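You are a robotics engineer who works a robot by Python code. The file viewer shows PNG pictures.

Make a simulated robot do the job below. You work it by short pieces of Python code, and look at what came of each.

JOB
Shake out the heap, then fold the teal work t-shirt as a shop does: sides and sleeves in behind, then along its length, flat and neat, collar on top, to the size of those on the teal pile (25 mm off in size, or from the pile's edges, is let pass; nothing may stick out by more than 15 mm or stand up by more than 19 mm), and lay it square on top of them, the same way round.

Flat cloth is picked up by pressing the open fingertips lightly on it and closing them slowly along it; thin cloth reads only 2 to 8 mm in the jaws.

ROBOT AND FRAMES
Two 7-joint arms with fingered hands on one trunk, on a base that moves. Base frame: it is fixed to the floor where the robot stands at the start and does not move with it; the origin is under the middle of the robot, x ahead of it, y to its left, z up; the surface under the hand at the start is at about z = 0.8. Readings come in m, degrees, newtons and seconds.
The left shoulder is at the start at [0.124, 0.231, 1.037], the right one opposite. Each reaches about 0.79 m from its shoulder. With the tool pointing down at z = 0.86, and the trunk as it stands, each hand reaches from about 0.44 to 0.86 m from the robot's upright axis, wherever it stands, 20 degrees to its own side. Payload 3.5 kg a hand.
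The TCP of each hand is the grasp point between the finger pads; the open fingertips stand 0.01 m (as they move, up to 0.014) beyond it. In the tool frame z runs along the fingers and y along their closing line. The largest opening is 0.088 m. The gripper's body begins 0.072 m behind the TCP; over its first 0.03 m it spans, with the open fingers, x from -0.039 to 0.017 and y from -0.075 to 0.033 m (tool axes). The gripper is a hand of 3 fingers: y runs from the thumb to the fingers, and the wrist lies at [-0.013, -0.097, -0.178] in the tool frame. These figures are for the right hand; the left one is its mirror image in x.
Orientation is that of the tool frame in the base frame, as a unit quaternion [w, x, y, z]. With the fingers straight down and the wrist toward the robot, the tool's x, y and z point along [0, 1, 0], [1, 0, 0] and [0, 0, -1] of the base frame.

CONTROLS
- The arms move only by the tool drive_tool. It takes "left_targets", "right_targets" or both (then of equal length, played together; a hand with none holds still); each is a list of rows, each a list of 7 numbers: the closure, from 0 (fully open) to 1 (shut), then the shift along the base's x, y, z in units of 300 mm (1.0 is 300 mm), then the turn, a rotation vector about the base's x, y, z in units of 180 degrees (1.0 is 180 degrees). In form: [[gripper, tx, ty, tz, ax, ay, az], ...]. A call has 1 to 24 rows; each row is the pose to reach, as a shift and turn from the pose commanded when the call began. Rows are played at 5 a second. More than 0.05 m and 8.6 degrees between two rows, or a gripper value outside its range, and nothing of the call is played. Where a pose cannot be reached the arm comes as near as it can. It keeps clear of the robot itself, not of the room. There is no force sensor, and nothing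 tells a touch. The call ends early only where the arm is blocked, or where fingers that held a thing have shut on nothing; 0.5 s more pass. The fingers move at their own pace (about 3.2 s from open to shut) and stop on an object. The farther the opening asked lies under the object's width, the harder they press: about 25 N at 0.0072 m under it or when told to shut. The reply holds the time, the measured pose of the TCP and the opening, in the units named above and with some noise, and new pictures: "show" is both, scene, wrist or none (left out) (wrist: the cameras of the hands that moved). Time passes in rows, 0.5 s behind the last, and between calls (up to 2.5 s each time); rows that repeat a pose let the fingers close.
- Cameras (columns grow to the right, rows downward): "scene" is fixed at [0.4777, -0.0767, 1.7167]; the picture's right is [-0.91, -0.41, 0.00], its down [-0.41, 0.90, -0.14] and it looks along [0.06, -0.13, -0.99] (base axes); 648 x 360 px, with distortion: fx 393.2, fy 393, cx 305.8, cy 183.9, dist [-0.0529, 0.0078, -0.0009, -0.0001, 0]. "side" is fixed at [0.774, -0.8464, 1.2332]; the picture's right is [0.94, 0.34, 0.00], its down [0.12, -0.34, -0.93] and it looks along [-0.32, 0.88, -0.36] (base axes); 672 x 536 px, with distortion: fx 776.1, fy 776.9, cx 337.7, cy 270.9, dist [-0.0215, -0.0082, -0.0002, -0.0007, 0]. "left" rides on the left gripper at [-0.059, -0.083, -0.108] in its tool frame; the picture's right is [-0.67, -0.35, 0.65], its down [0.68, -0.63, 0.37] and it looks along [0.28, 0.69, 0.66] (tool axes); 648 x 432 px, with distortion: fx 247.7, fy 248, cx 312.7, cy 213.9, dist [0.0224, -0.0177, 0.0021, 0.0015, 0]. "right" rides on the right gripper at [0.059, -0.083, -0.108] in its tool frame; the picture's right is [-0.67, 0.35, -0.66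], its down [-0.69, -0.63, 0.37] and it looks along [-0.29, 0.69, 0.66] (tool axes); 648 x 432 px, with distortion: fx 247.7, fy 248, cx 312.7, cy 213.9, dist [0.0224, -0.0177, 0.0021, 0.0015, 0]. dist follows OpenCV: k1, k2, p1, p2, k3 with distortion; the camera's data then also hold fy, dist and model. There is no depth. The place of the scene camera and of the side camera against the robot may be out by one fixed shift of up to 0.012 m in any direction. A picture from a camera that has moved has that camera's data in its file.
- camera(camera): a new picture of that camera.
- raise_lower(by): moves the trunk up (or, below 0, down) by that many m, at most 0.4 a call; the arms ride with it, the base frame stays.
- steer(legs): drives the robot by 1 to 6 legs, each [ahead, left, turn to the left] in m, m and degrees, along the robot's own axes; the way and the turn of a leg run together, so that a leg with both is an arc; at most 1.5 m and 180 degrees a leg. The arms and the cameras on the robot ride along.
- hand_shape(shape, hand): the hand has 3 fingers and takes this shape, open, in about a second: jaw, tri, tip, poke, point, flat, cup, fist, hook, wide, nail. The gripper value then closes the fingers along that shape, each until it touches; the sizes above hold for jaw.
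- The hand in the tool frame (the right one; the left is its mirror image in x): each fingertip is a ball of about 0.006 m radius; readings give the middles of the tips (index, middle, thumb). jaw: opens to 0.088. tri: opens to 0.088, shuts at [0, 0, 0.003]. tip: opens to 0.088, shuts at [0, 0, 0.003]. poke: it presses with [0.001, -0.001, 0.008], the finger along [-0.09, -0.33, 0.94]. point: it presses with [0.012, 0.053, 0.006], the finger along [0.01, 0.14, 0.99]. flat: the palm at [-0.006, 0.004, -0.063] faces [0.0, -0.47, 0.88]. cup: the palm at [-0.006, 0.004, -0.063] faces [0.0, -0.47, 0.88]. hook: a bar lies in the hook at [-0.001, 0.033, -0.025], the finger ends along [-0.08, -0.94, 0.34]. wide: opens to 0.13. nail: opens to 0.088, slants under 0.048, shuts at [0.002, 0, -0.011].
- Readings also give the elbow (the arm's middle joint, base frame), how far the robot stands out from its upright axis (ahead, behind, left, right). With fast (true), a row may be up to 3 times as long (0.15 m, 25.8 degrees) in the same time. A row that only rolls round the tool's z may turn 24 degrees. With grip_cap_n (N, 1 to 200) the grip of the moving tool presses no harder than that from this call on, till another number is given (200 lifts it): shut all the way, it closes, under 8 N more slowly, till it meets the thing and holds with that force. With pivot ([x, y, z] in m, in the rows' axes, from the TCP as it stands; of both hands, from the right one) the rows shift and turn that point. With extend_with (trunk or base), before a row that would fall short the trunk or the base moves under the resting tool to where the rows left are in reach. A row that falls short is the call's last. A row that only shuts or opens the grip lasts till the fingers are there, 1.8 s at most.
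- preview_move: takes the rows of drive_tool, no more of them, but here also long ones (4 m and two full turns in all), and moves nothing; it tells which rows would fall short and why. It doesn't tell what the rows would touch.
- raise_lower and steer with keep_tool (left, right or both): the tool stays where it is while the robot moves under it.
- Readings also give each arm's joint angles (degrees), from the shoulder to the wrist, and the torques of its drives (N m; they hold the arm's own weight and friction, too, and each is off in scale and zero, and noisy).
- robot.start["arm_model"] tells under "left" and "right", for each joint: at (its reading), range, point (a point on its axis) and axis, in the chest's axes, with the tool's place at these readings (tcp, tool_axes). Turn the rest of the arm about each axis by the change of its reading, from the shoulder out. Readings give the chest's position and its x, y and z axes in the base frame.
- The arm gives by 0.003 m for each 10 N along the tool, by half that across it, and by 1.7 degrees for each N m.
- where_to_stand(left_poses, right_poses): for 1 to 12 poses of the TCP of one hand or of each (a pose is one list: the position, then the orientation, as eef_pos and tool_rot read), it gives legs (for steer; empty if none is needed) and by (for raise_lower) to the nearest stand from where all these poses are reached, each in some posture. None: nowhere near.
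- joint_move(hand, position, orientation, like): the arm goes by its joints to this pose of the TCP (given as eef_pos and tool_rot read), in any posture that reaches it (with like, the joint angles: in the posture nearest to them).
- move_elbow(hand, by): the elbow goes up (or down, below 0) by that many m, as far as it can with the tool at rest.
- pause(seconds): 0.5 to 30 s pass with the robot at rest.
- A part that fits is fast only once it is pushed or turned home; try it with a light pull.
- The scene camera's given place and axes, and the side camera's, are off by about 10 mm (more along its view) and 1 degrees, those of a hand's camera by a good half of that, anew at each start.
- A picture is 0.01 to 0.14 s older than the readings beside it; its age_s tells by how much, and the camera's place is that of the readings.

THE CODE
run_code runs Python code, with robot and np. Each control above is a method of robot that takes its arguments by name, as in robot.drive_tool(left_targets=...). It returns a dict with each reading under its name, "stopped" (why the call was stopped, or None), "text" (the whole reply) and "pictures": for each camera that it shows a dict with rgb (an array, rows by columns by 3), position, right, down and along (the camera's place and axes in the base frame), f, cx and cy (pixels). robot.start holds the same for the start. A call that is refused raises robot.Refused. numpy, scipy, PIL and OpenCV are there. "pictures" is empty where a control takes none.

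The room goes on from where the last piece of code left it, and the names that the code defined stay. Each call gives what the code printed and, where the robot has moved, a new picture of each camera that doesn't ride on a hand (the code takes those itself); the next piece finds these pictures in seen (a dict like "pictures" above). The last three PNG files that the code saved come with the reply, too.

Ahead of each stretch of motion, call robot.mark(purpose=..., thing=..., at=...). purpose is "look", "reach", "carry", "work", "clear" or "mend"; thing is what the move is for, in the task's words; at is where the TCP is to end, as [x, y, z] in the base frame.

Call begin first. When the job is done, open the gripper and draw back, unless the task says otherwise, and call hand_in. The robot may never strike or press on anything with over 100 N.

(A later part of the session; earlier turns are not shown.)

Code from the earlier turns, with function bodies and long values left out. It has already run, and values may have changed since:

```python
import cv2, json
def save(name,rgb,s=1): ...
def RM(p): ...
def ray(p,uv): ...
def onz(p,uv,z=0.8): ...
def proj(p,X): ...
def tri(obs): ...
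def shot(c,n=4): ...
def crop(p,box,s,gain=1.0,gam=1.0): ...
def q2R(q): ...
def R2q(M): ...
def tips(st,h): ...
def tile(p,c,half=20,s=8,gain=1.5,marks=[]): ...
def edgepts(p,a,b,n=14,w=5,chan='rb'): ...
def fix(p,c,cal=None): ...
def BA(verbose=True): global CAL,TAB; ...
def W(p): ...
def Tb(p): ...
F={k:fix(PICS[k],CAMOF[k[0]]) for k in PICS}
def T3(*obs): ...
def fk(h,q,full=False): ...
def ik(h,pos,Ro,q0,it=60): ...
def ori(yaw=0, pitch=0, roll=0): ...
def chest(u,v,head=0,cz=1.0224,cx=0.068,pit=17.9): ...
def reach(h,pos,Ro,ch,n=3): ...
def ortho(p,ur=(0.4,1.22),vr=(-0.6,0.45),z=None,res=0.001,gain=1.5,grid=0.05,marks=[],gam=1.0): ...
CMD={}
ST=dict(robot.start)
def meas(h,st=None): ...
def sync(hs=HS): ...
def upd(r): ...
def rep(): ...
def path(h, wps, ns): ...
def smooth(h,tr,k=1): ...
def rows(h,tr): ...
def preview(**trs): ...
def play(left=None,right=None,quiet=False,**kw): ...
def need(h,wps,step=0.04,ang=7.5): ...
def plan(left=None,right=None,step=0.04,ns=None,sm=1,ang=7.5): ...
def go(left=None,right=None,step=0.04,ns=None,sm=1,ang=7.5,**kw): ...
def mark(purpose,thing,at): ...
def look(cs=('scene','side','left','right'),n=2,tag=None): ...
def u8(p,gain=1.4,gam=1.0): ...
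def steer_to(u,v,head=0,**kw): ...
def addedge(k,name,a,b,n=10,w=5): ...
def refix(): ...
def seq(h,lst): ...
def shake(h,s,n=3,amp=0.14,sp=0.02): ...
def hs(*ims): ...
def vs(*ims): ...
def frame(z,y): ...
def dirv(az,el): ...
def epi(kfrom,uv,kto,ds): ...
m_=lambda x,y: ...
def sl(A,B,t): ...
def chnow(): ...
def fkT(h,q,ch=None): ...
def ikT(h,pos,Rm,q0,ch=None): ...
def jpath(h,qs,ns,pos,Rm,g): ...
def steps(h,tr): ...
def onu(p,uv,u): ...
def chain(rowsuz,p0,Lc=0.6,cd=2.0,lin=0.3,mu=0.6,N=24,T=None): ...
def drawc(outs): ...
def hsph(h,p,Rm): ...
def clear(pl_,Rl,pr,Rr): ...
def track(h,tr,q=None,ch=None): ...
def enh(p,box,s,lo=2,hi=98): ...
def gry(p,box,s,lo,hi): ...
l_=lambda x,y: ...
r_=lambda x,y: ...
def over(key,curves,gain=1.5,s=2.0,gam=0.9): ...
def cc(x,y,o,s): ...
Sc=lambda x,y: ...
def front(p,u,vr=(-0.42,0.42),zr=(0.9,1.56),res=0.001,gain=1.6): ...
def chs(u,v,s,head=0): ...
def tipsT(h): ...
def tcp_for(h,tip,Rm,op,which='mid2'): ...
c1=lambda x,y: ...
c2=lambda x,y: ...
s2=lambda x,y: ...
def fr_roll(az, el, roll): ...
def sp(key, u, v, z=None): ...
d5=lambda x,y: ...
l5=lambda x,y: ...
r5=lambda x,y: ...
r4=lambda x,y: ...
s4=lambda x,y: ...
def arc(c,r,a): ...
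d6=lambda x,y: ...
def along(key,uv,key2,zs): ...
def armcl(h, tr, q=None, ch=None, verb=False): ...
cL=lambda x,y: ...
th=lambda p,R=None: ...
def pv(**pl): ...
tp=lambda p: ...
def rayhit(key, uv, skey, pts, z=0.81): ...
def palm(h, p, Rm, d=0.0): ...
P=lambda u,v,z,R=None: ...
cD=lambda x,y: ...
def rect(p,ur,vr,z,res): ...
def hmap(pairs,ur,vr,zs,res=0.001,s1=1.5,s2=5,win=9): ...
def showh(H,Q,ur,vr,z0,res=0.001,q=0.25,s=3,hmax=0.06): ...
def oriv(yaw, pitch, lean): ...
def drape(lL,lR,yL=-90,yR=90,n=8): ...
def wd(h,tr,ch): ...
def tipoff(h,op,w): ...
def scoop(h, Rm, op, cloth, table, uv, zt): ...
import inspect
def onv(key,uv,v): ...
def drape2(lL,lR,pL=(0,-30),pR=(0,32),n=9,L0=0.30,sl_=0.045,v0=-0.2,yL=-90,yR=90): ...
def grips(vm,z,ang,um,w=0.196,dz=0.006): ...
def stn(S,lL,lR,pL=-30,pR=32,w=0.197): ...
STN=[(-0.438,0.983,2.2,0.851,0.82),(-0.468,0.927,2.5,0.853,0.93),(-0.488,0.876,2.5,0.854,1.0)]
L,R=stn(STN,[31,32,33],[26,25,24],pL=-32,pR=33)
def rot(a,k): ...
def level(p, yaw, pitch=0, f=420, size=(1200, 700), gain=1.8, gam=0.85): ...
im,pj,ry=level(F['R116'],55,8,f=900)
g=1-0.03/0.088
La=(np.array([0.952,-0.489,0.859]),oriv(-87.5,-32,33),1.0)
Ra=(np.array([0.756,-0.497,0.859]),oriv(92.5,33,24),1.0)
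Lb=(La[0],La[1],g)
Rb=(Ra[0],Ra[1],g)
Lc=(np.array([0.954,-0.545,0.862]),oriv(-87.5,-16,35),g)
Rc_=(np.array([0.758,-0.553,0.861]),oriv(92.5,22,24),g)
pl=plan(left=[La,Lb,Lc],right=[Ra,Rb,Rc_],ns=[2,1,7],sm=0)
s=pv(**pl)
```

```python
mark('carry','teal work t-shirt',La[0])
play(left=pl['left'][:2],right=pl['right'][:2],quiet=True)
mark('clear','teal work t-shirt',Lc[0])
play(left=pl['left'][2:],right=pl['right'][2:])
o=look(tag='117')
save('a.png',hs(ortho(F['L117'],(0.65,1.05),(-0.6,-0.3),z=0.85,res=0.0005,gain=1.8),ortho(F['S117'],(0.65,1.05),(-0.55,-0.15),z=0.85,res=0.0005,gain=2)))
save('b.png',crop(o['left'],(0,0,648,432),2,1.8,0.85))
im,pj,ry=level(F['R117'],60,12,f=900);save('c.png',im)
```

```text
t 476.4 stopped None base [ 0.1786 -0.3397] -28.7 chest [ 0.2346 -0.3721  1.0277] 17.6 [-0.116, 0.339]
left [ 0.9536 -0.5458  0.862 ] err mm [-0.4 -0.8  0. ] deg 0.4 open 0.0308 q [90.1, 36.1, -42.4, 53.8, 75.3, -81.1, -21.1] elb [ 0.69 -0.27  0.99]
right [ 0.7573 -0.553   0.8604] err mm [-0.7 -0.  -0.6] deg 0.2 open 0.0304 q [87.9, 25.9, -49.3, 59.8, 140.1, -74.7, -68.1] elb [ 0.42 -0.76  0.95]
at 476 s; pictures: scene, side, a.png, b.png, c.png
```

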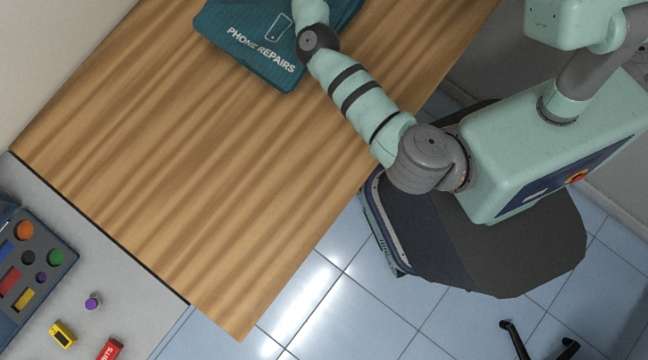

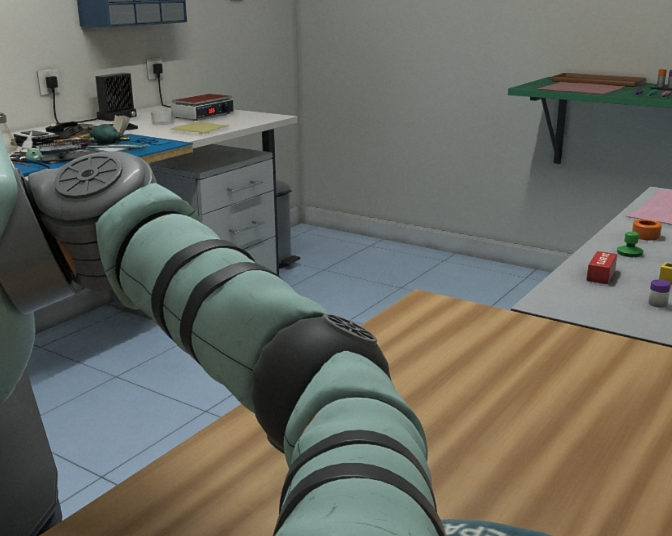

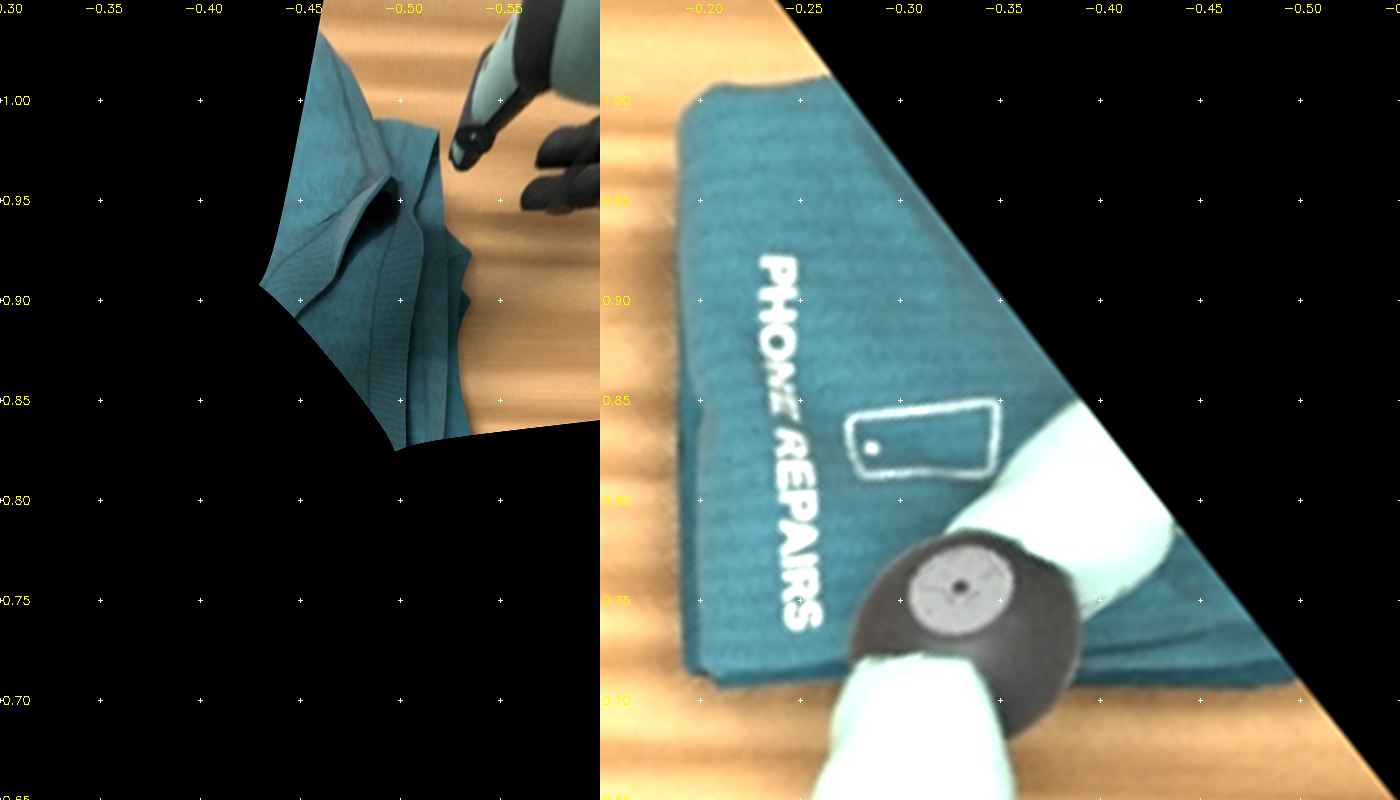

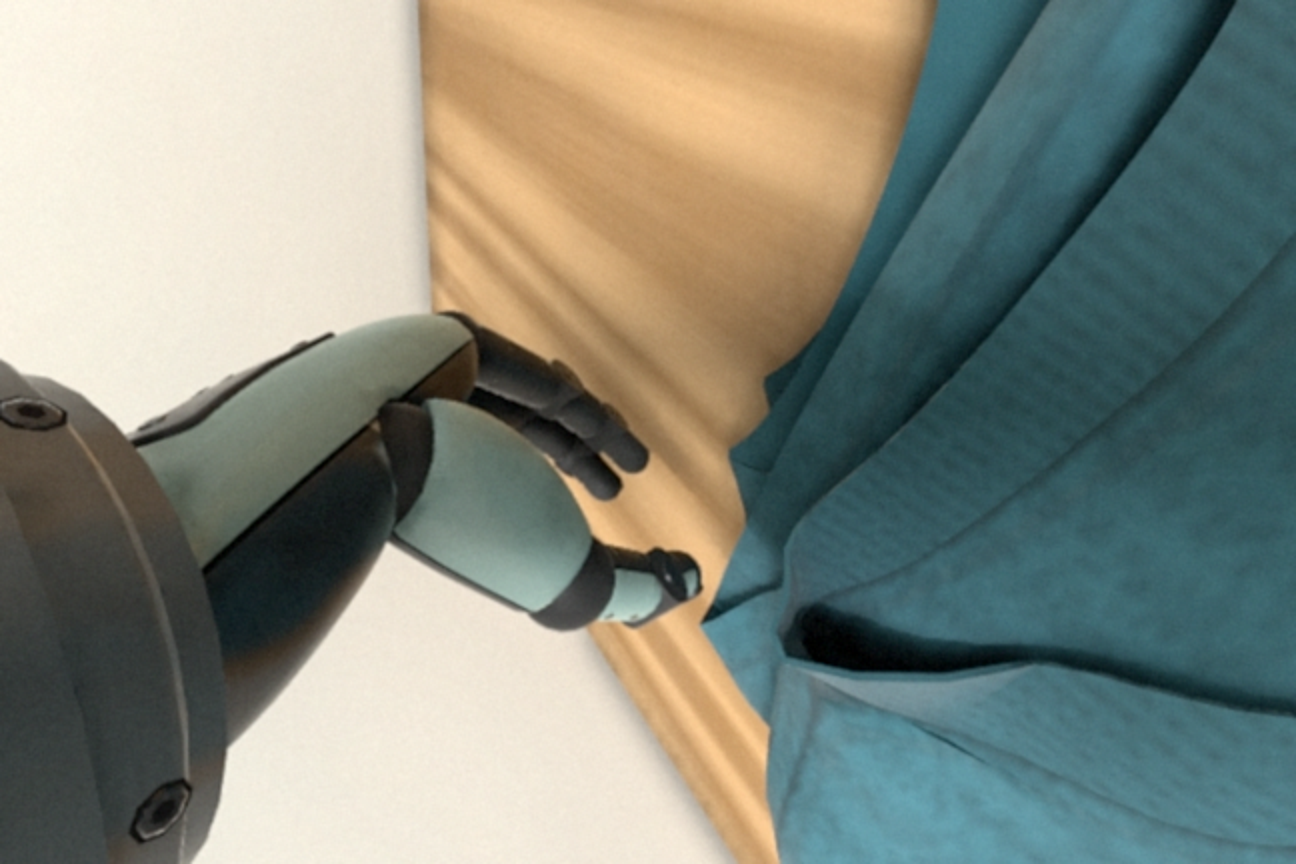

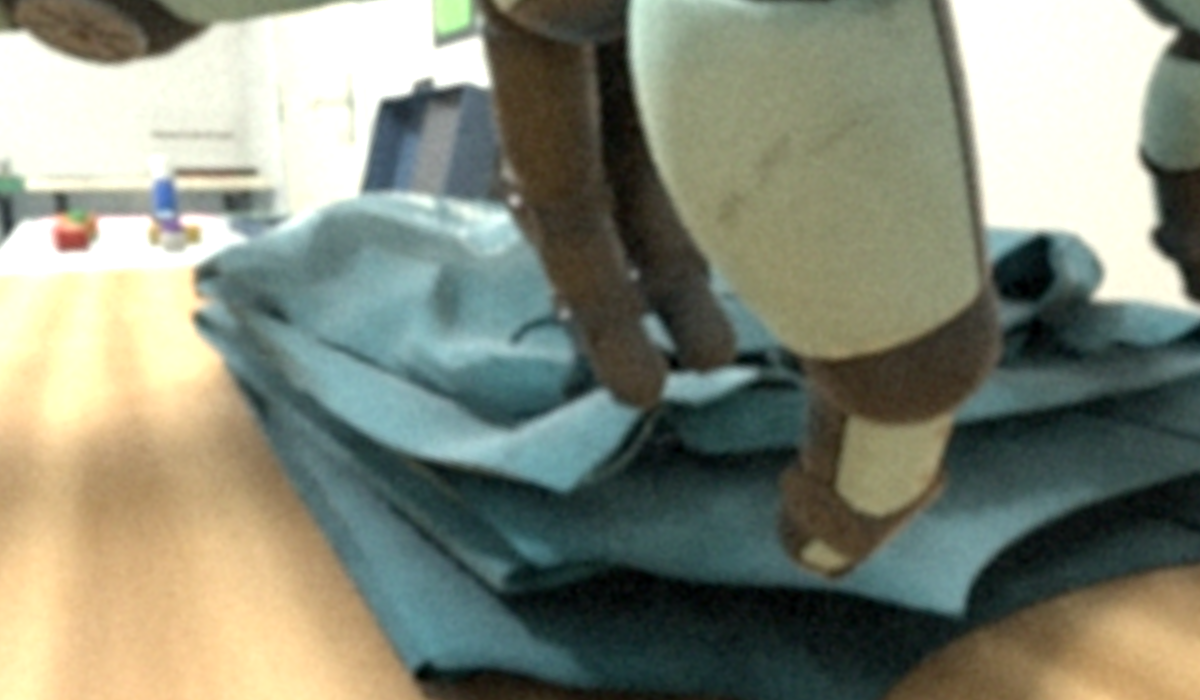

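```python
def lv2px(key,ry,x,y):
    c,d=ry(x,y);return (key,tuple(proj(F[key],W(c+d*0.3))[0]))
print(Tb(np.array(F['R117']['position'])),Tb(np.array(F['L117']['position'])))
print('far collar tip top',T3(lv2px('R117',ry,1047,234),('L117',(393,329))))
print('far hem corner',T3(lv2px('R117',ry,1195,305),('L117',(352,311))))
def atz(ry,x,y,z):
    c,d=ry(x,y);return (c+d*(z-c[2])/d[2]).round(3)
for nm,xy,zz in [('pile top near sh corner',(508,580),(0.825,0.83)),('pile near collar tip',(963,612),(0.825,0.83)),('bottom corner',(418,668),(0.808,0.813)),('hem near corner',(570,490),(0.84,0.85,0.86)),('near shoulder',(500,415),(0.845,0.855,0.865)),('collar near',(545,320),(0.86,0.87,0.88))]:
    print(nm,[atz(ry,*xy,z) for z in zz])
im2,pj2,ry2=level(F['R117'],62,12,f=1800,size=(1300,800),gain=2.0,gam=0.8);save('a.png',im2)
save('b.png',crop(F['S117'],(290,0,380,70),12,2.4,0.8))
```

```text
[ 0.6739 -0.6558  0.9016] [ 0.8431 -0.4863  0.9415]
far collar tip top (array([ 0.9217, -0.4914,  0.8805]), [[0.7, 0.6], [2.6, -0.1]])
far hem corner (array([ 0.9651, -0.5136,  0.8595]), [[1.4, 0.9], [2.9, -0.3]])
pile top near sh corner [array([ 0.737, -0.513,  0.825]), array([ 0.732, -0.523,  0.83 ])]
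pile near collar tip [array([ 0.8  , -0.564,  0.825]), array([ 0.791, -0.57 ,  0.83 ])]
bottom corner [array([ 0.721, -0.506,  0.808]), array([ 0.718, -0.514,  0.813])]
hem near corner [array([ 0.75 , -0.513,  0.84 ]), array([ 0.738, -0.536,  0.85 ]), array([ 0.725, -0.559,  0.86 ])]
near shoulder [array([ 0.752, -0.475,  0.845]), array([ 0.738, -0.507,  0.855]), array([ 0.725, -0.539,  0.865])]
collar near [array([ 0.778, -0.446,  0.86 ]), array([ 0.753, -0.496,  0.87 ]), array([ 0.728, -0.547,  0.88 ])]
at 476 s; pictures: a.png, b.png
```

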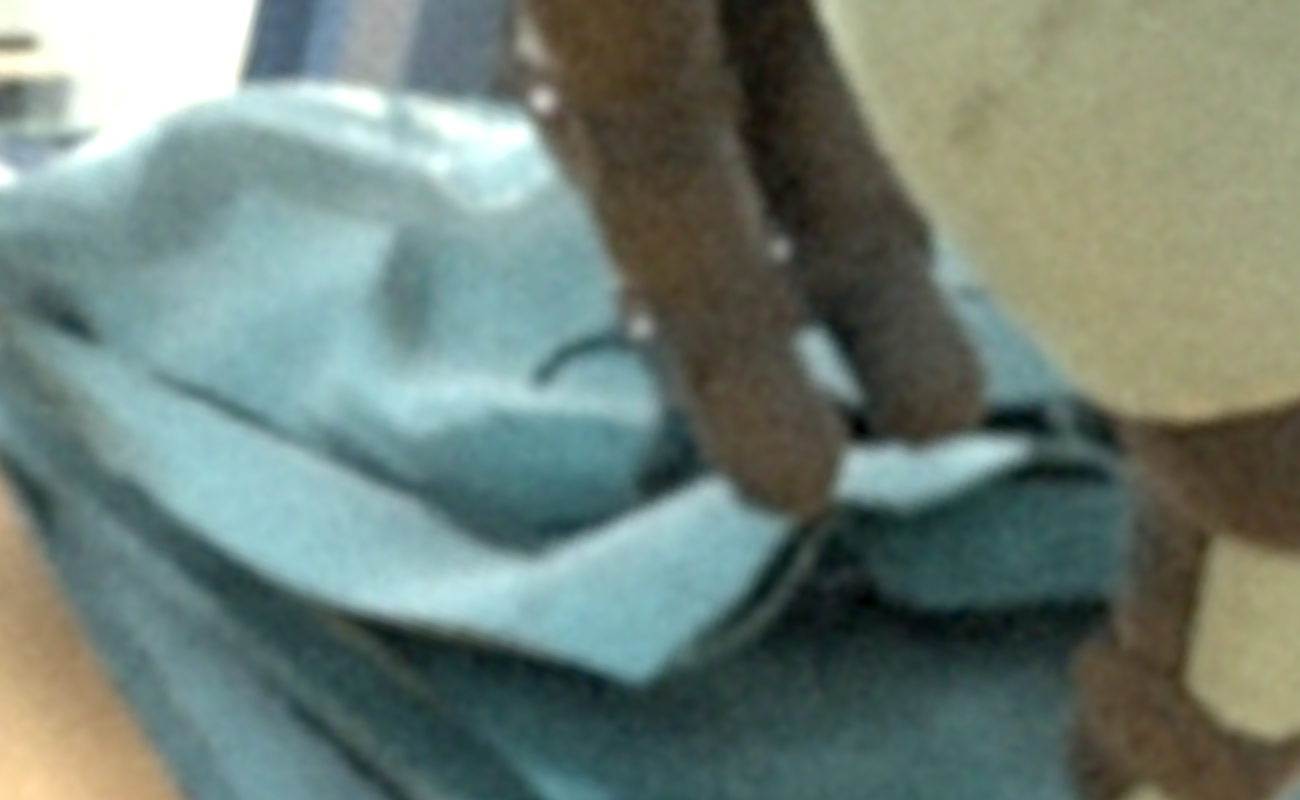

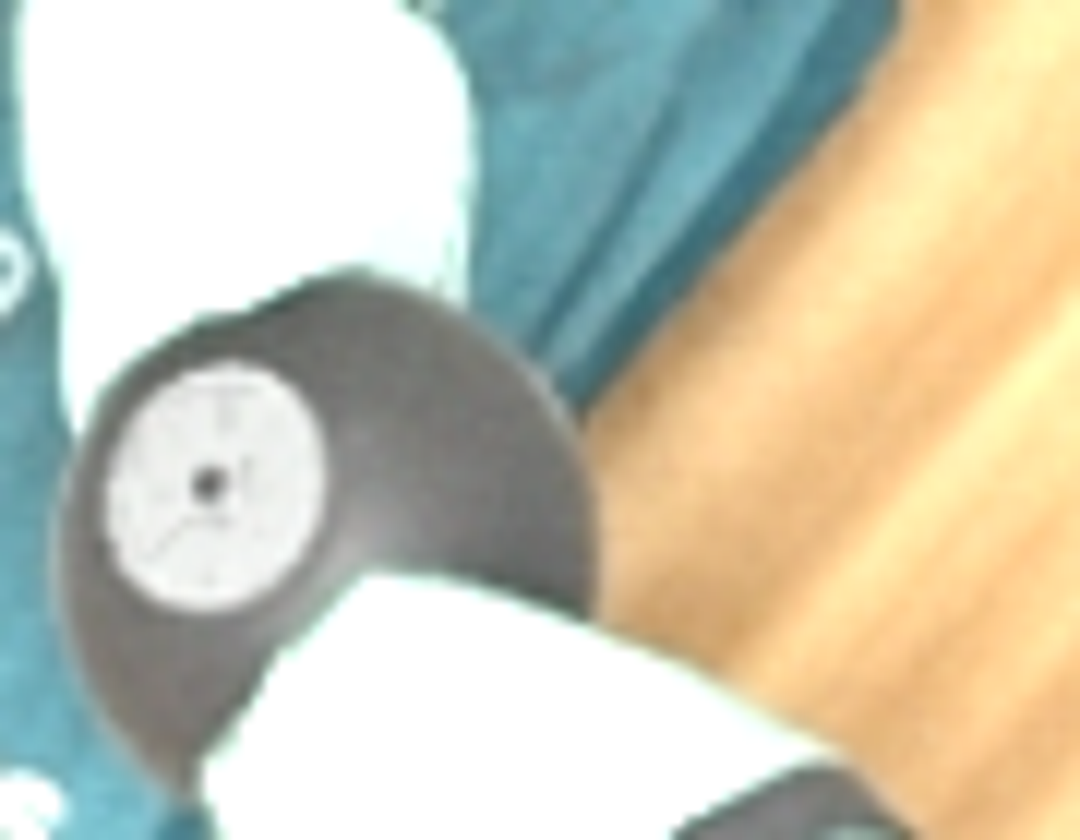

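```python
g=1-0.045/0.088
Lw=[(np.array([0.954,-0.54,0.90]),oriv(-87.5,-12,31),None),(np.array([0.956,-0.48,0.935]),oriv(-87.5,-6,25),g)]
Rw=[(np.array([0.758,-0.548,0.90]),oriv(92.5,16,21),None),(np.array([0.762,-0.475,0.94]),oriv(92.5,6,15),g)]
pl=plan(left=Lw,right=Rw,ns=[2,4],sm=1);s=pv(**pl);print(s)
if 'every row' in s:
    mark('reach','teal work t-shirt',Lw[-1][0])
    play(**pl)
    o=look(tag='118')
    save('a.png',hs(ortho(F['L118'],(0.68,1.04),(-0.6,-0.3),z=0.86,res=0.0005,gain=1.9),ortho(F['R118'],(0.68,1.04),(-0.6,-0.3),z=0.86,res=0.0005,gain=1.9)))
    save('b.png',crop(o['left'],(0,0,648,432),2,1.8,0.85))
    save('c.png',crop(o['right'],(0,0,648,432),2,1.8,0.85))
```

```text
every row is in reach
t 478.1 stopped None base [ 0.1786 -0.3397] -28.7 chest [ 0.2349 -0.3718  1.0277] 17.6 [-0.116, 0.339]
left [ 0.9559 -0.481   0.935 ] err mm [-0.1 -1.   0. ] deg 0.2 open 0.044 q [88.8, 47.6, -31.6, 60.3, 93.6, -91.1, -18.8] elb [ 0.7  -0.21  1.01]
right [ 0.7617 -0.4748  0.9396] err mm [-0.3  0.2 -0.4] deg 0.2 open 0.044 q [109.7, 15.6, -57.6, 48.9, 139.2, -86.3, -46.6] elb [ 0.46 -0.69  1.05]
at 478 s; pictures: scene, side, a.png, b.png, c.png
```

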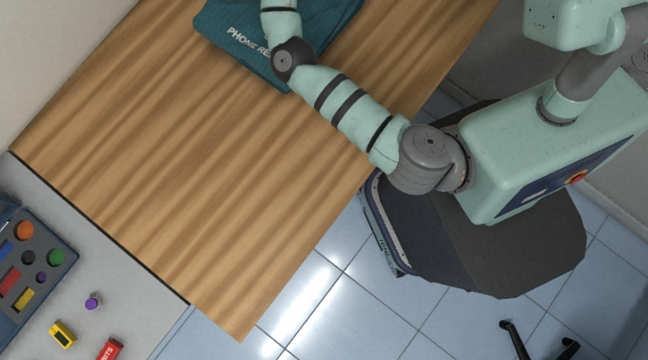

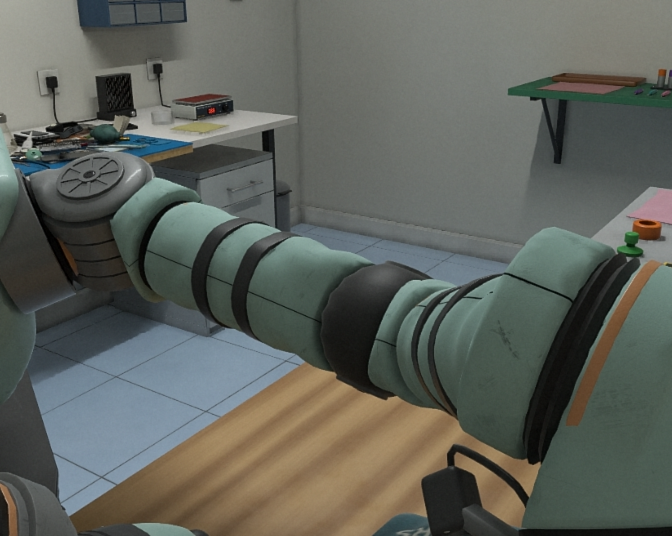

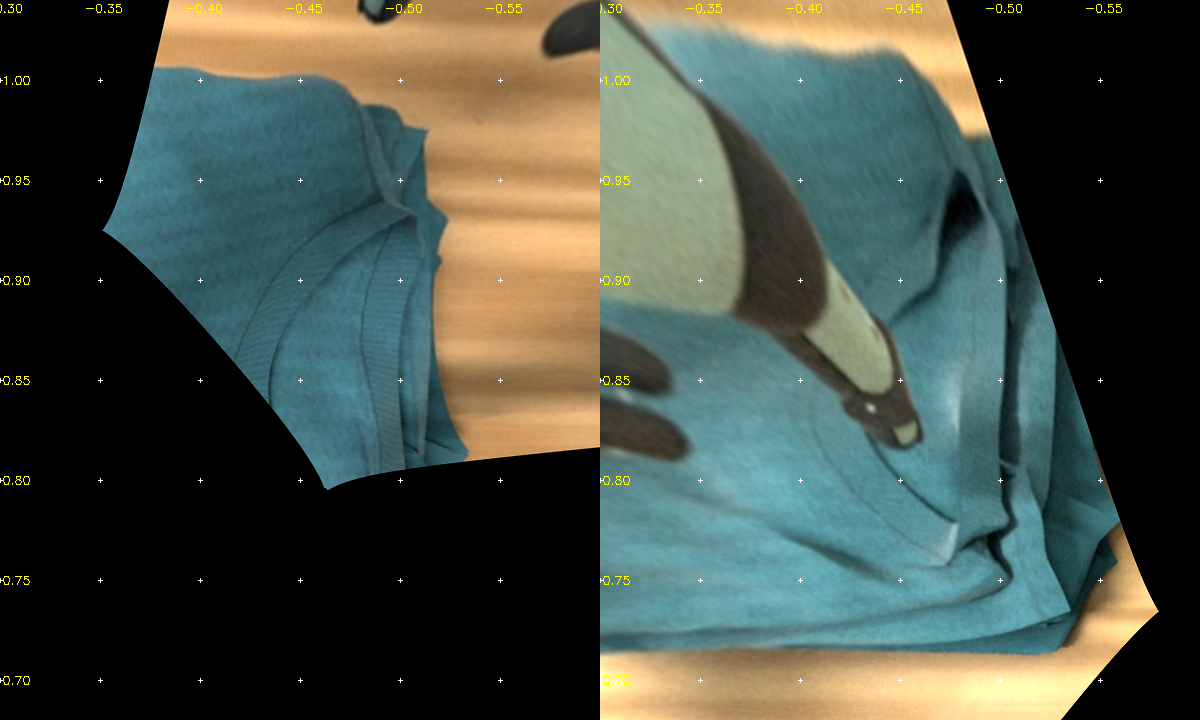

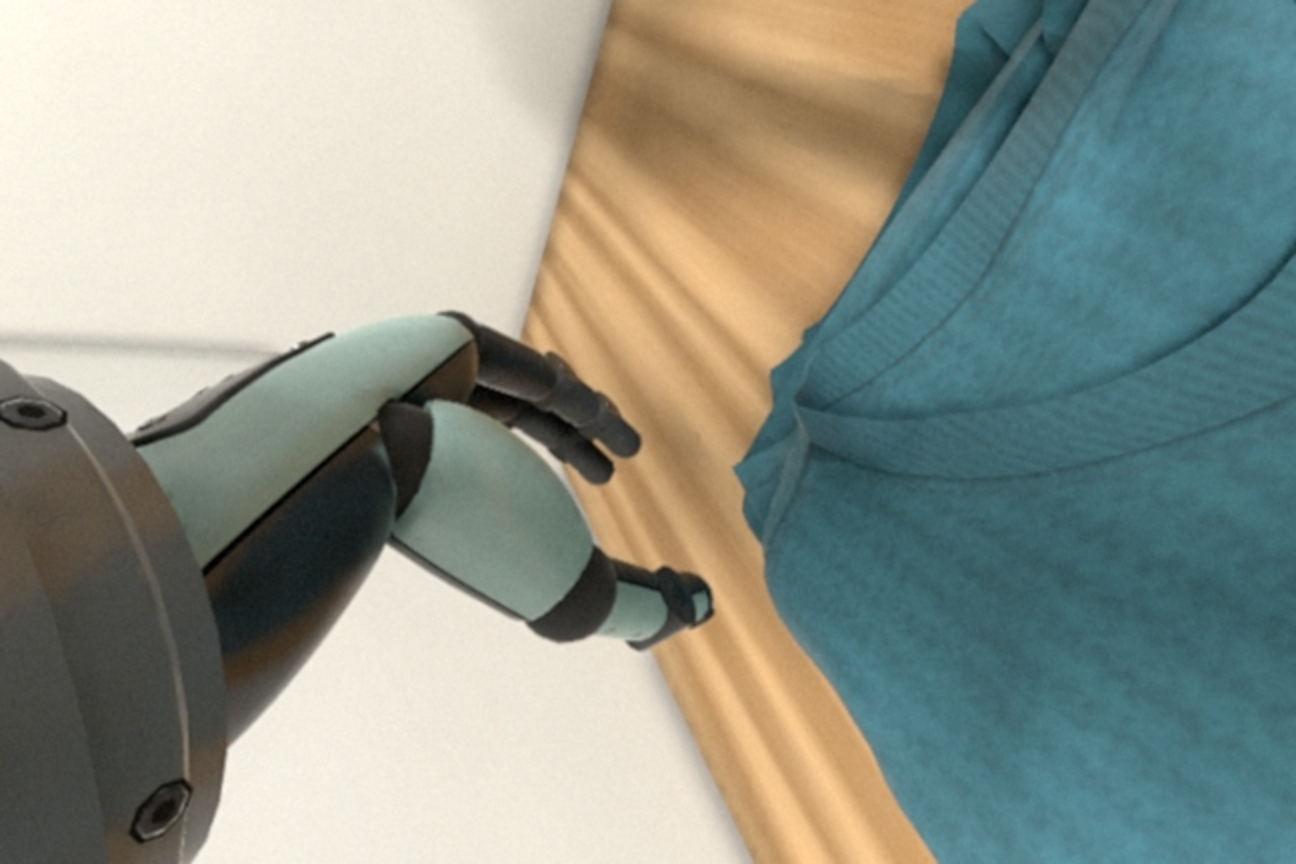

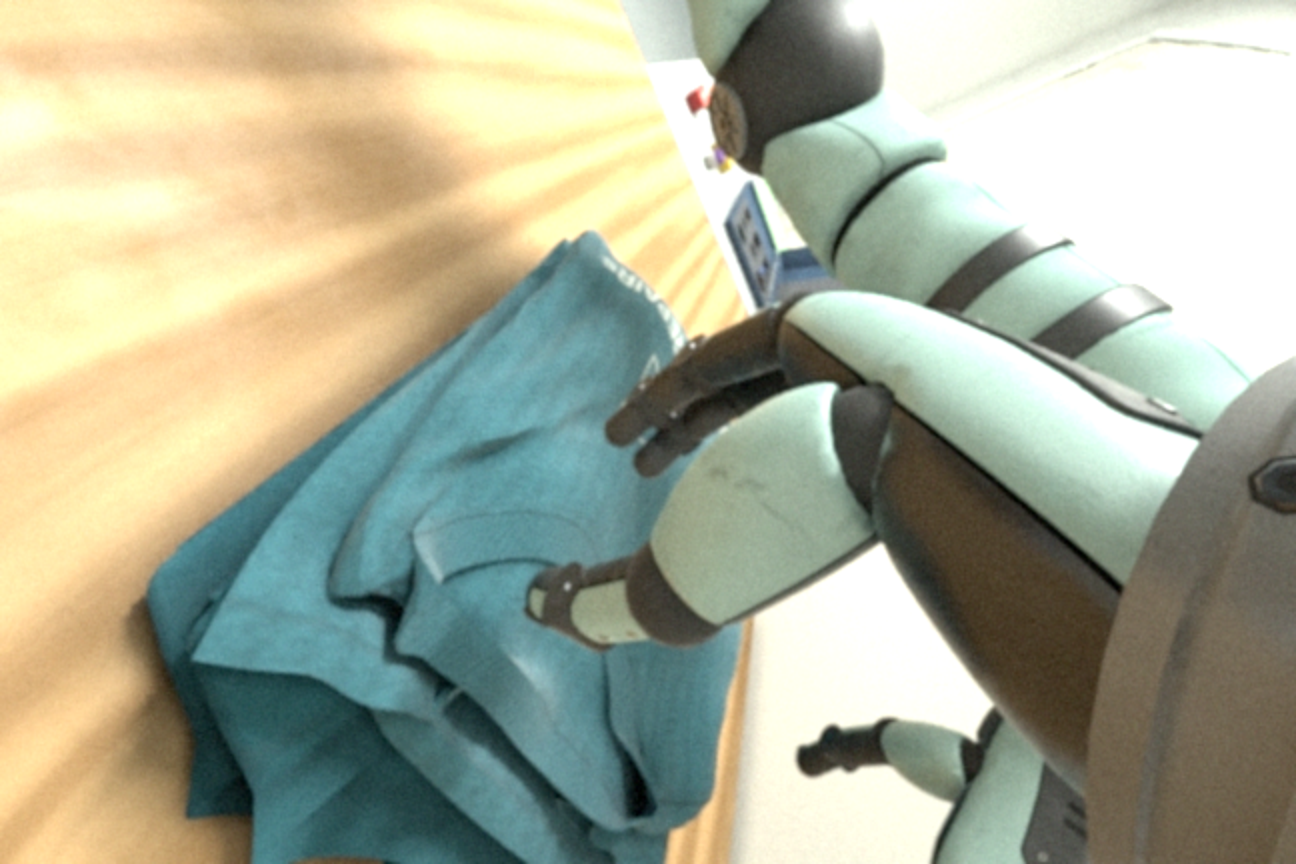

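```python
o=look(tag='119')
save('a.png',crop(F['R119'],(80,220,260,380),7,2.0,0.85))
save('b.png',crop(F['L119'],(340,140,470,340),5.5,2.4,0.8))
print('hem near corner',T3(('R119',(96,330)),lv2px('R117',ry,570,490)))
print('near sh',T3(('R119',(166,297)),lv2px('R117',ry,505,415)))
print('near sh top',T3(('R119',(172,293)),lv2px('R117',ry,510,365)))
print('rib fold',T3(('R119',(208,266)),lv2px('R117',ry,515,340)))
print('hem flap peak',T3(('R119',(218,357)),lv2px('R117',ry,770,368)))
print('far tip',T3(('L119',(398,203)),('L117',(393,329))), T3(('L119',(398,203)),('L117',(392,283))))
print('far hem corner',T3(('L119',(367,234)),('L117',(352,311))))
print('front rib kink',T3(('R119',(306,362)),('L117',(518,332))))
```

```text
hem near corner (array([ 0.7387, -0.5333,  0.8488]), [[0.3, 0.5], [-0.3, -0.5]])
near sh (array([ 0.748 , -0.5006,  0.8535]), [[-4.7, -7.5], [4.1, 6.5]])
near sh top (array([ 0.7473, -0.5008,  0.8632]), [[-3.1, -5.3], [2.7, 4.5]])
rib fold (array([ 0.7581, -0.4725,  0.8614]), [[-0.4, -0.8], [0.3, 0.6]])
hem flap peak (array([ 0.8053, -0.5085,  0.8574]), [[-1.6, -4.0], [2.1, 2.8]])
far tip (array([ 0.9235, -0.4922,  0.8803]), [[0.5, 0.0], [-0.9, -0.1]]) (array([ 0.9363, -0.5082,  0.8529]), [[1.0, 0.1], [-1.6, -0.0]])
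far hem corner (array([ 0.981 , -0.518 ,  0.8508]), [[0.1, 0.0], [-0.2, -0.0]])
front rib kink (array([ 0.9026, -0.4672,  0.8601]), [[0.5, 2.6], [9.9, 2.3]])
at 478 s; pictures: a.png, b.png
```

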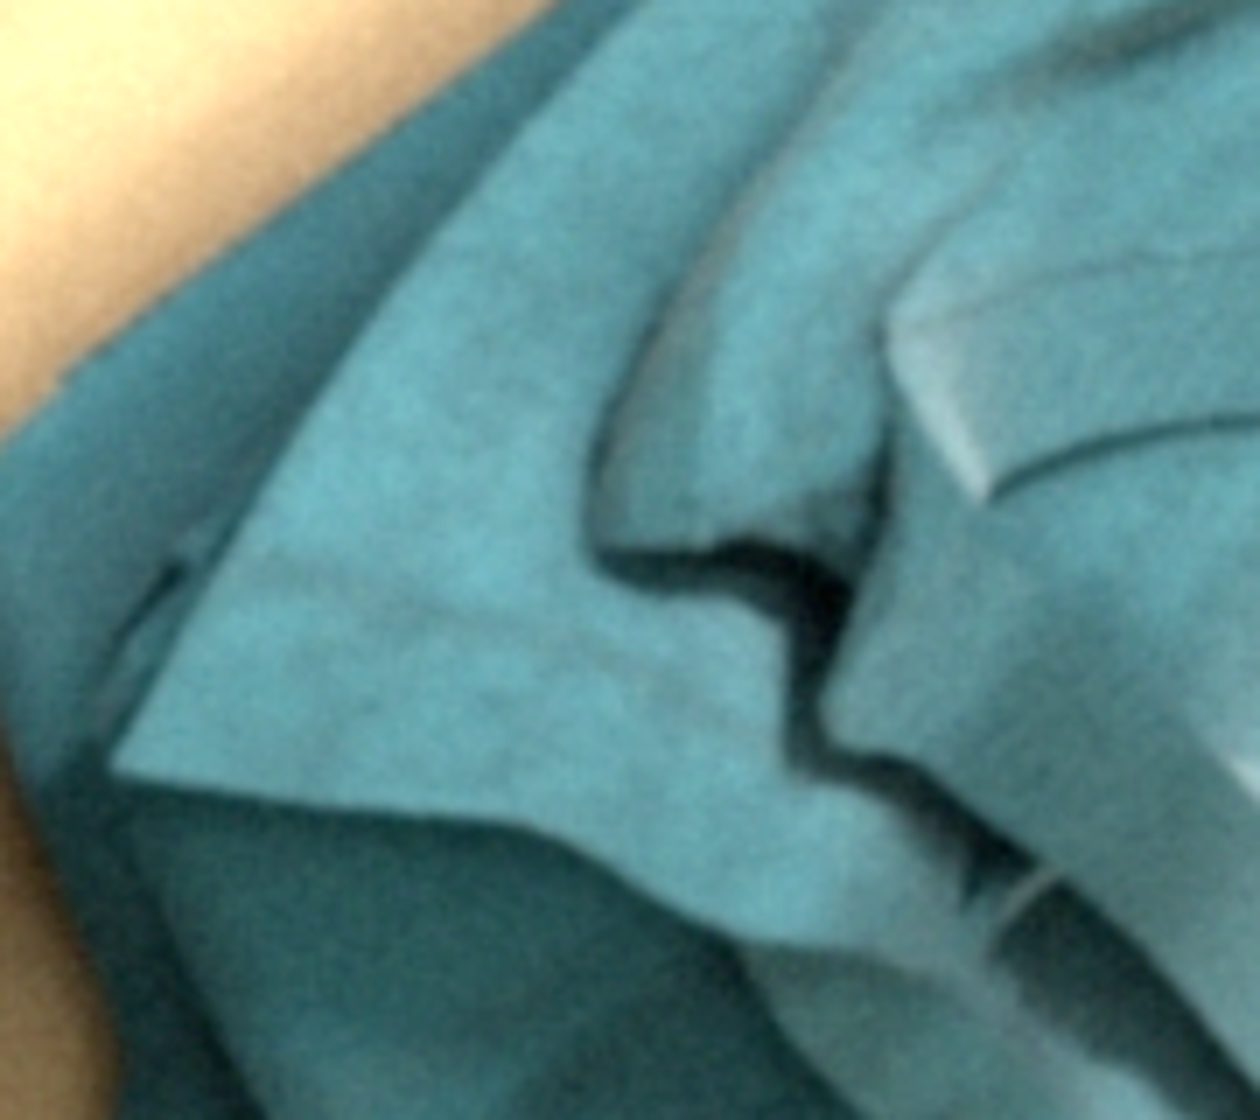

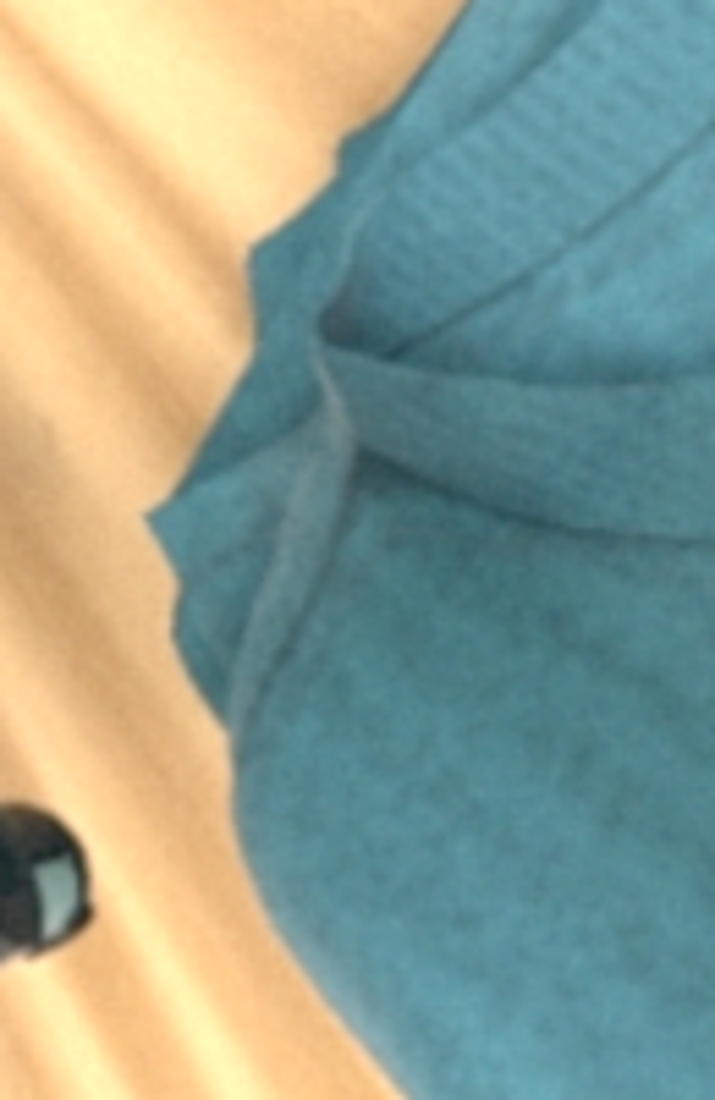

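```python
print(ST['left_fingertips'],ST['right_fingertips'])
RL=oriv(-87.5,-5,24);RR=oriv(92.5,3,12)
opL,opR=0.031,0.035
tipL=np.array([0.957,-0.506,0.8615]);tipR=np.array([0.757,-0.510,0.8545])
def still(h,tip,Rm,op,which,dz=0.0): return tcp_for(h,tip,Rm,op,which)
gl=lambda op:1-op/0.088
L0=still('left',tipL,RL,opL,'mid2');R0_=still('right',tipR,RR,opR,'thumb')
print(L0,R0_)
pl=plan(left=[(L0+[0,0,0.025],RL,gl(opL)),(L0,RL,gl(opL))],right=[(R0_+[0,0,0.03],RR,gl(opR)),(R0_,RR,gl(opR))],ns=[3,4],sm=1)
s=pv(**pl);print(s)
if 'every row' in s:
    mark('reach','teal work t-shirt',L0)
    play(**pl)
    print(tipsT('left'),tipsT('right'))
    o=look(tag='120')
    save('b.png',crop(o['left'],(200,120,500,380),3.6,2.2,0.8))
    save('c.png',crop(o['right'],(120,130,420,390),3.6,2.2,0.8))
```

```text
[[-0.0049, 0.0273, 0.0028], [0.0091, 0.0284, 0.003], [-0.0003, -0.0289, 0.0019]] [[0.0054, 0.0294, 0.003], [-0.0095, 0.0294, 0.003], [0.0001, -0.0292, 0.0032]]
[ 0.953  -0.4849  0.8653] [ 0.7555 -0.4857  0.8577]
every row is in reach
t 480.4 stopped None base [ 0.1786 -0.3397] -28.7 chest [ 0.2349 -0.3714  1.0275] 17.6 [-0.116, 0.339]
left [ 0.953  -0.4856  0.8654] err mm [ 0.  -0.7  0.1] deg 0.5 open 0.0299 q [81.4, 45.7, -31.8, 62.2, 89.0, -83.1, -21.5] elb [ 0.69 -0.21  0.97]
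right [ 0.7553 -0.485   0.8578] err mm [-0.2  0.6  0.1] deg 0.2 open 0.0356 q [103.3, 15.0, -62.4, 50.5, 135.5, -82.3, -50.2] elb [ 0.46 -0.69  1.01]
[[ 0.9509 -0.5072  0.8579]
 [ 0.9631 -0.5076  0.8644]
 [ 0.9533 -0.4632  0.8644]] [[ 0.7497 -0.461   0.8549]
 [ 0.7645 -0.4605  0.8583]
 [ 0.7566 -0.5096  0.8554]]
at 480 s; pictures: scene, side, b.png, c.png
```

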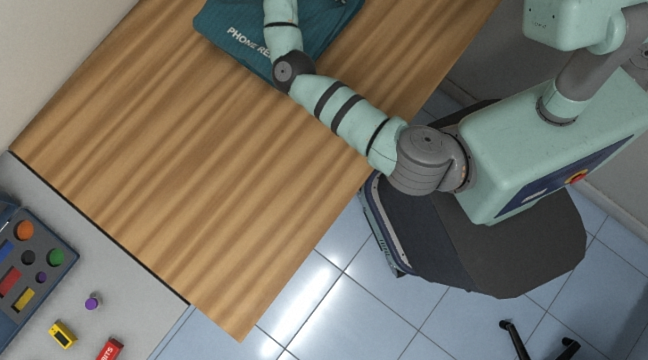

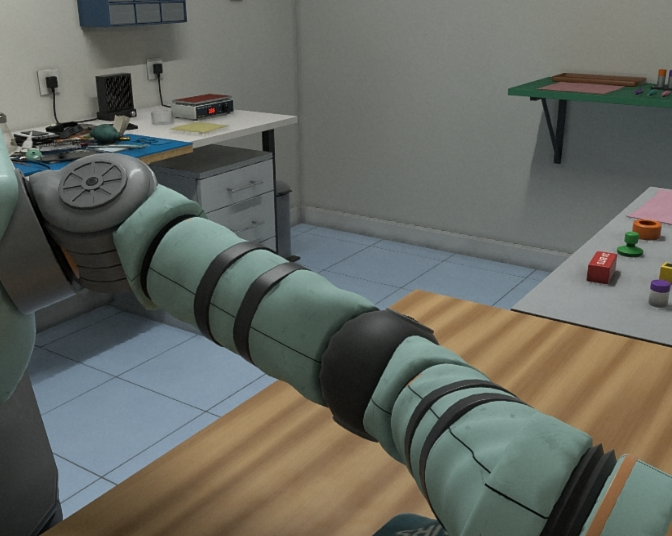

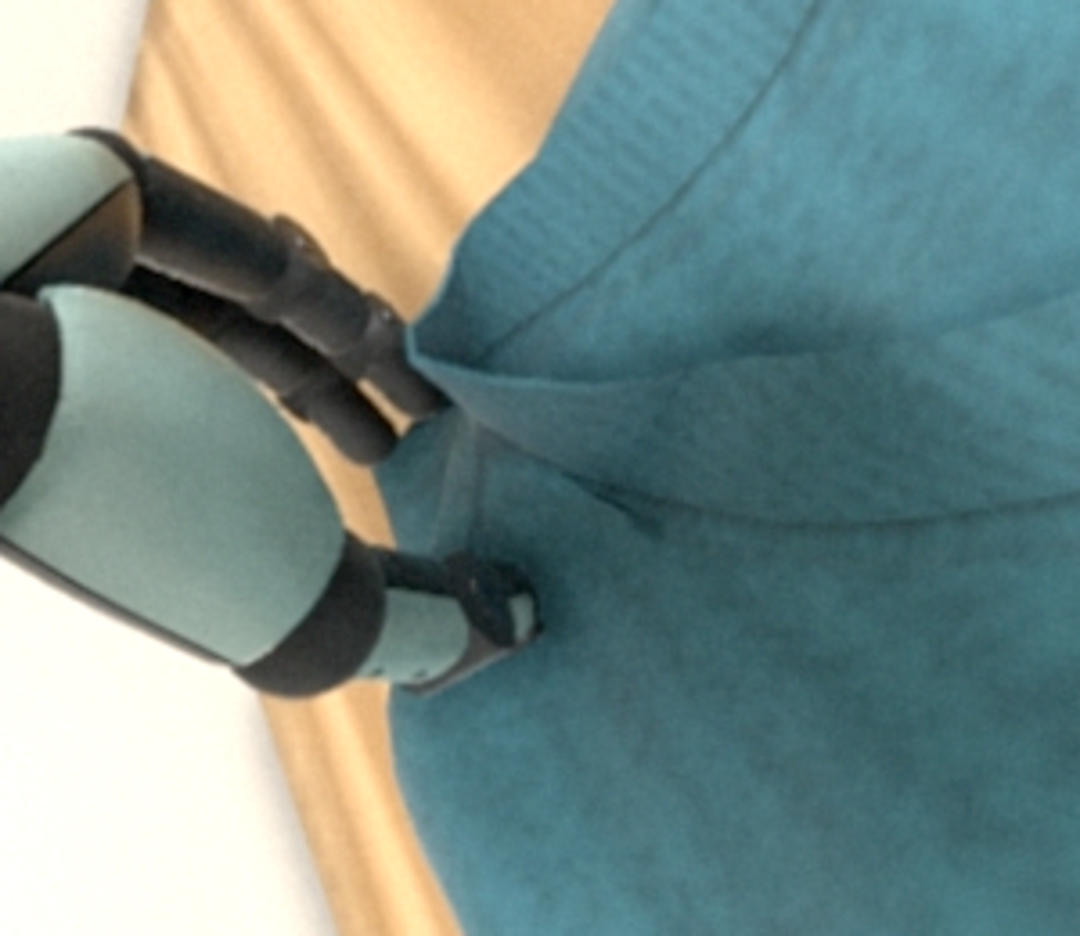

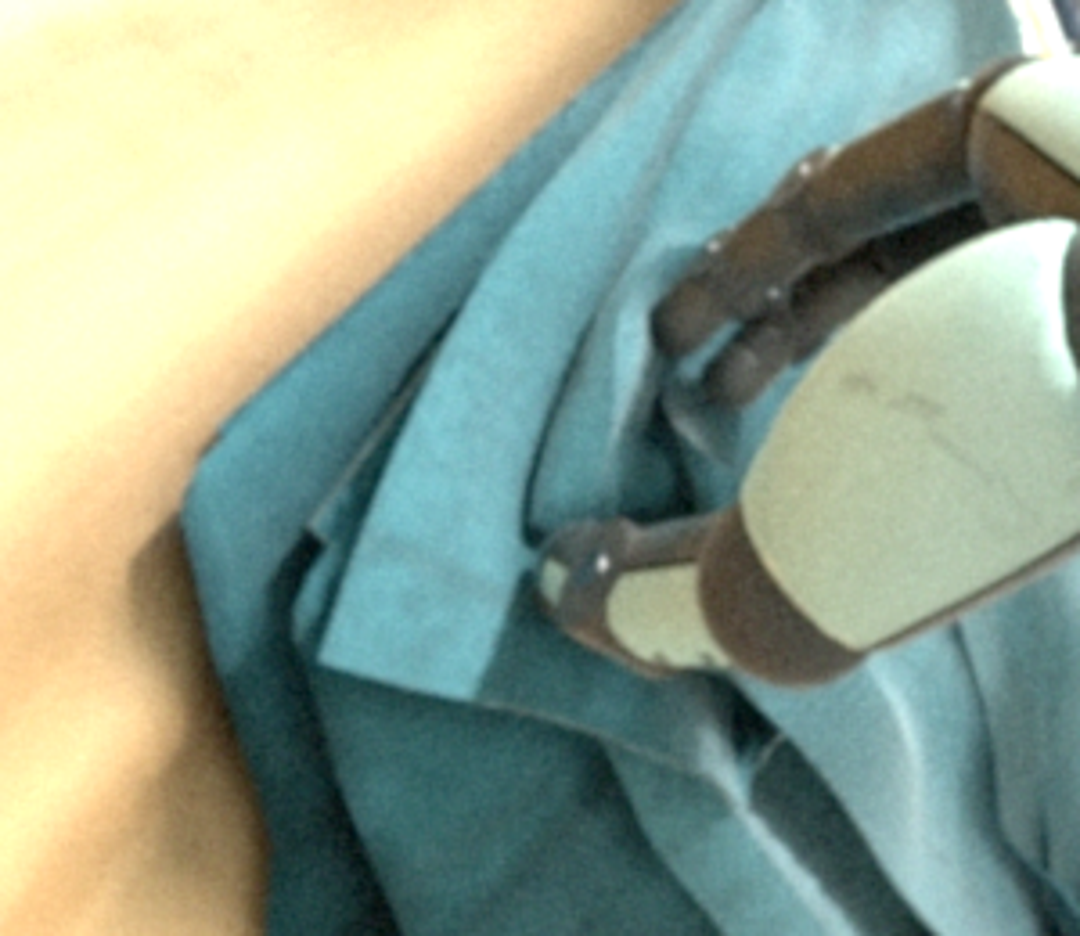

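```python
n=7
trL=[];trR=[]
for t in np.arange(1,n+1)/n:
    oL=opL+(0.003-opL)*t;oR=opR+(0.003-opR)*t
    trL.append((still('left',tipL,RL,oL,'mid2'),RL,gl(oL) if t<1 else 1.0));trR.append((still('right',tipR,RR,oR,'thumb'),RR,gl(oR) if t<1 else 1.0))
trL+=[trL[-1]]*3;trR+=[trR[-1]]*3
mark('reach','teal work t-shirt',trL[-1][0])
play(left=trL,right=trR,grip_cap_n=9)
pL,pR=CMD['left'][0].copy(),CMD['right'][0].copy()
if ST['left_opening']<0.012 and ST['right_opening']<0.012:
    mark('work','teal work t-shirt',pL+[0,0,0.025])
    play(**plan(left=[(pL+[0,0.0,0.025],None,None)],right=[(pR+[0,0.0,0.028],None,None)],ns=[3],sm=0))
o=look(tag='121')
save('b.png',crop(o['left'],(200,60,560,400),3,2.2,0.8))
save('c.png',crop(o['right'],(60,100,420,420),3,2.2,0.8))
```

```text
t 482.9 stopped None base [ 0.1786 -0.3397] -28.7 chest [ 0.2349 -0.3715  1.0275] 17.6 [-0.116, 0.339]
left [ 0.954  -0.4995  0.8643] err mm [ 0.3 -0.6  0.2] deg 0.5 open 0.0 q [83.0, 43.6, -32.4, 59.4, 87.8, -82.3, -22.1] elb [ 0.69 -0.22  0.97]
right [ 0.7557 -0.5018  0.8566] err mm [-0.5 -0.2 -0.3] deg 0.2 open 0.0106 q [102.5, 16.5, -61.7, 50.4, 136.0, -83.8, -51.2] elb [ 0.46 -0.7   1.01]
STOPPED time: 484.3
left_eef_pos: [0.8074, -0.7123, 0.8887]
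left_tool_rot: [-0.024, 0.971, -0.107, 0.21]
left_opening: 0.0
left_shape: jaw
left_fingertips: [[-0.0057, 0.0008, 0.0026], [0.0103, 0.0024, 0.0033], [0.0012, -0.0055, 0.004]]
left_joint angles: [85.4, 44.2, -32.1, 59.1, 89.6, -85.3, -20.7]
left_joint torques: [15.57, 5.95, 3.04, 4.69, 0.17, 0.38, 0.13]
left_elbow: [0.621, -0.381, 0.983]
right_eef_pos: [0.6146, -0.6678, 0.8845]
right_tool_rot: [0.107, 0.102, 0.989, 0.015]
right_opening: 0.0
right_shape: jaw
right_fingertips: [[0.005, 0.0041, 0.0042], [-0.009, 0.0045, 0.0025], [0.0005, -0.0041
t 484.3 stopped stopped in row 3 (right hand): the held thing left the tool; the commanded pose is now the measured one base [ 0.1786 -0.3397] -28.7 chest [ 0.2351 -0.3715  1.0275] 17.6 [-0.116, 0.339]
left [ 0.954  -0.4991  0.8887] err mm [ 0.4 -0.3 -0.4] deg 0.3 open 0.0 q [85.4, 44.2, -32.1, 59.1, 89.6, -85.3, -20.7] elb [ 0.69 -0.22  0.98]
right [ 0.7562 -0.5019  0.8845] err mm [-0.1 -0.3 -0.4] deg 0.2 open 0.0 q [105.1, 17.0, -60.5, 50.0, 137.8, -86.5, -48.8] elb [ 0.46 -0.7   1.03]
at 486 s; pictures: scene, side, b.png, c.png
```

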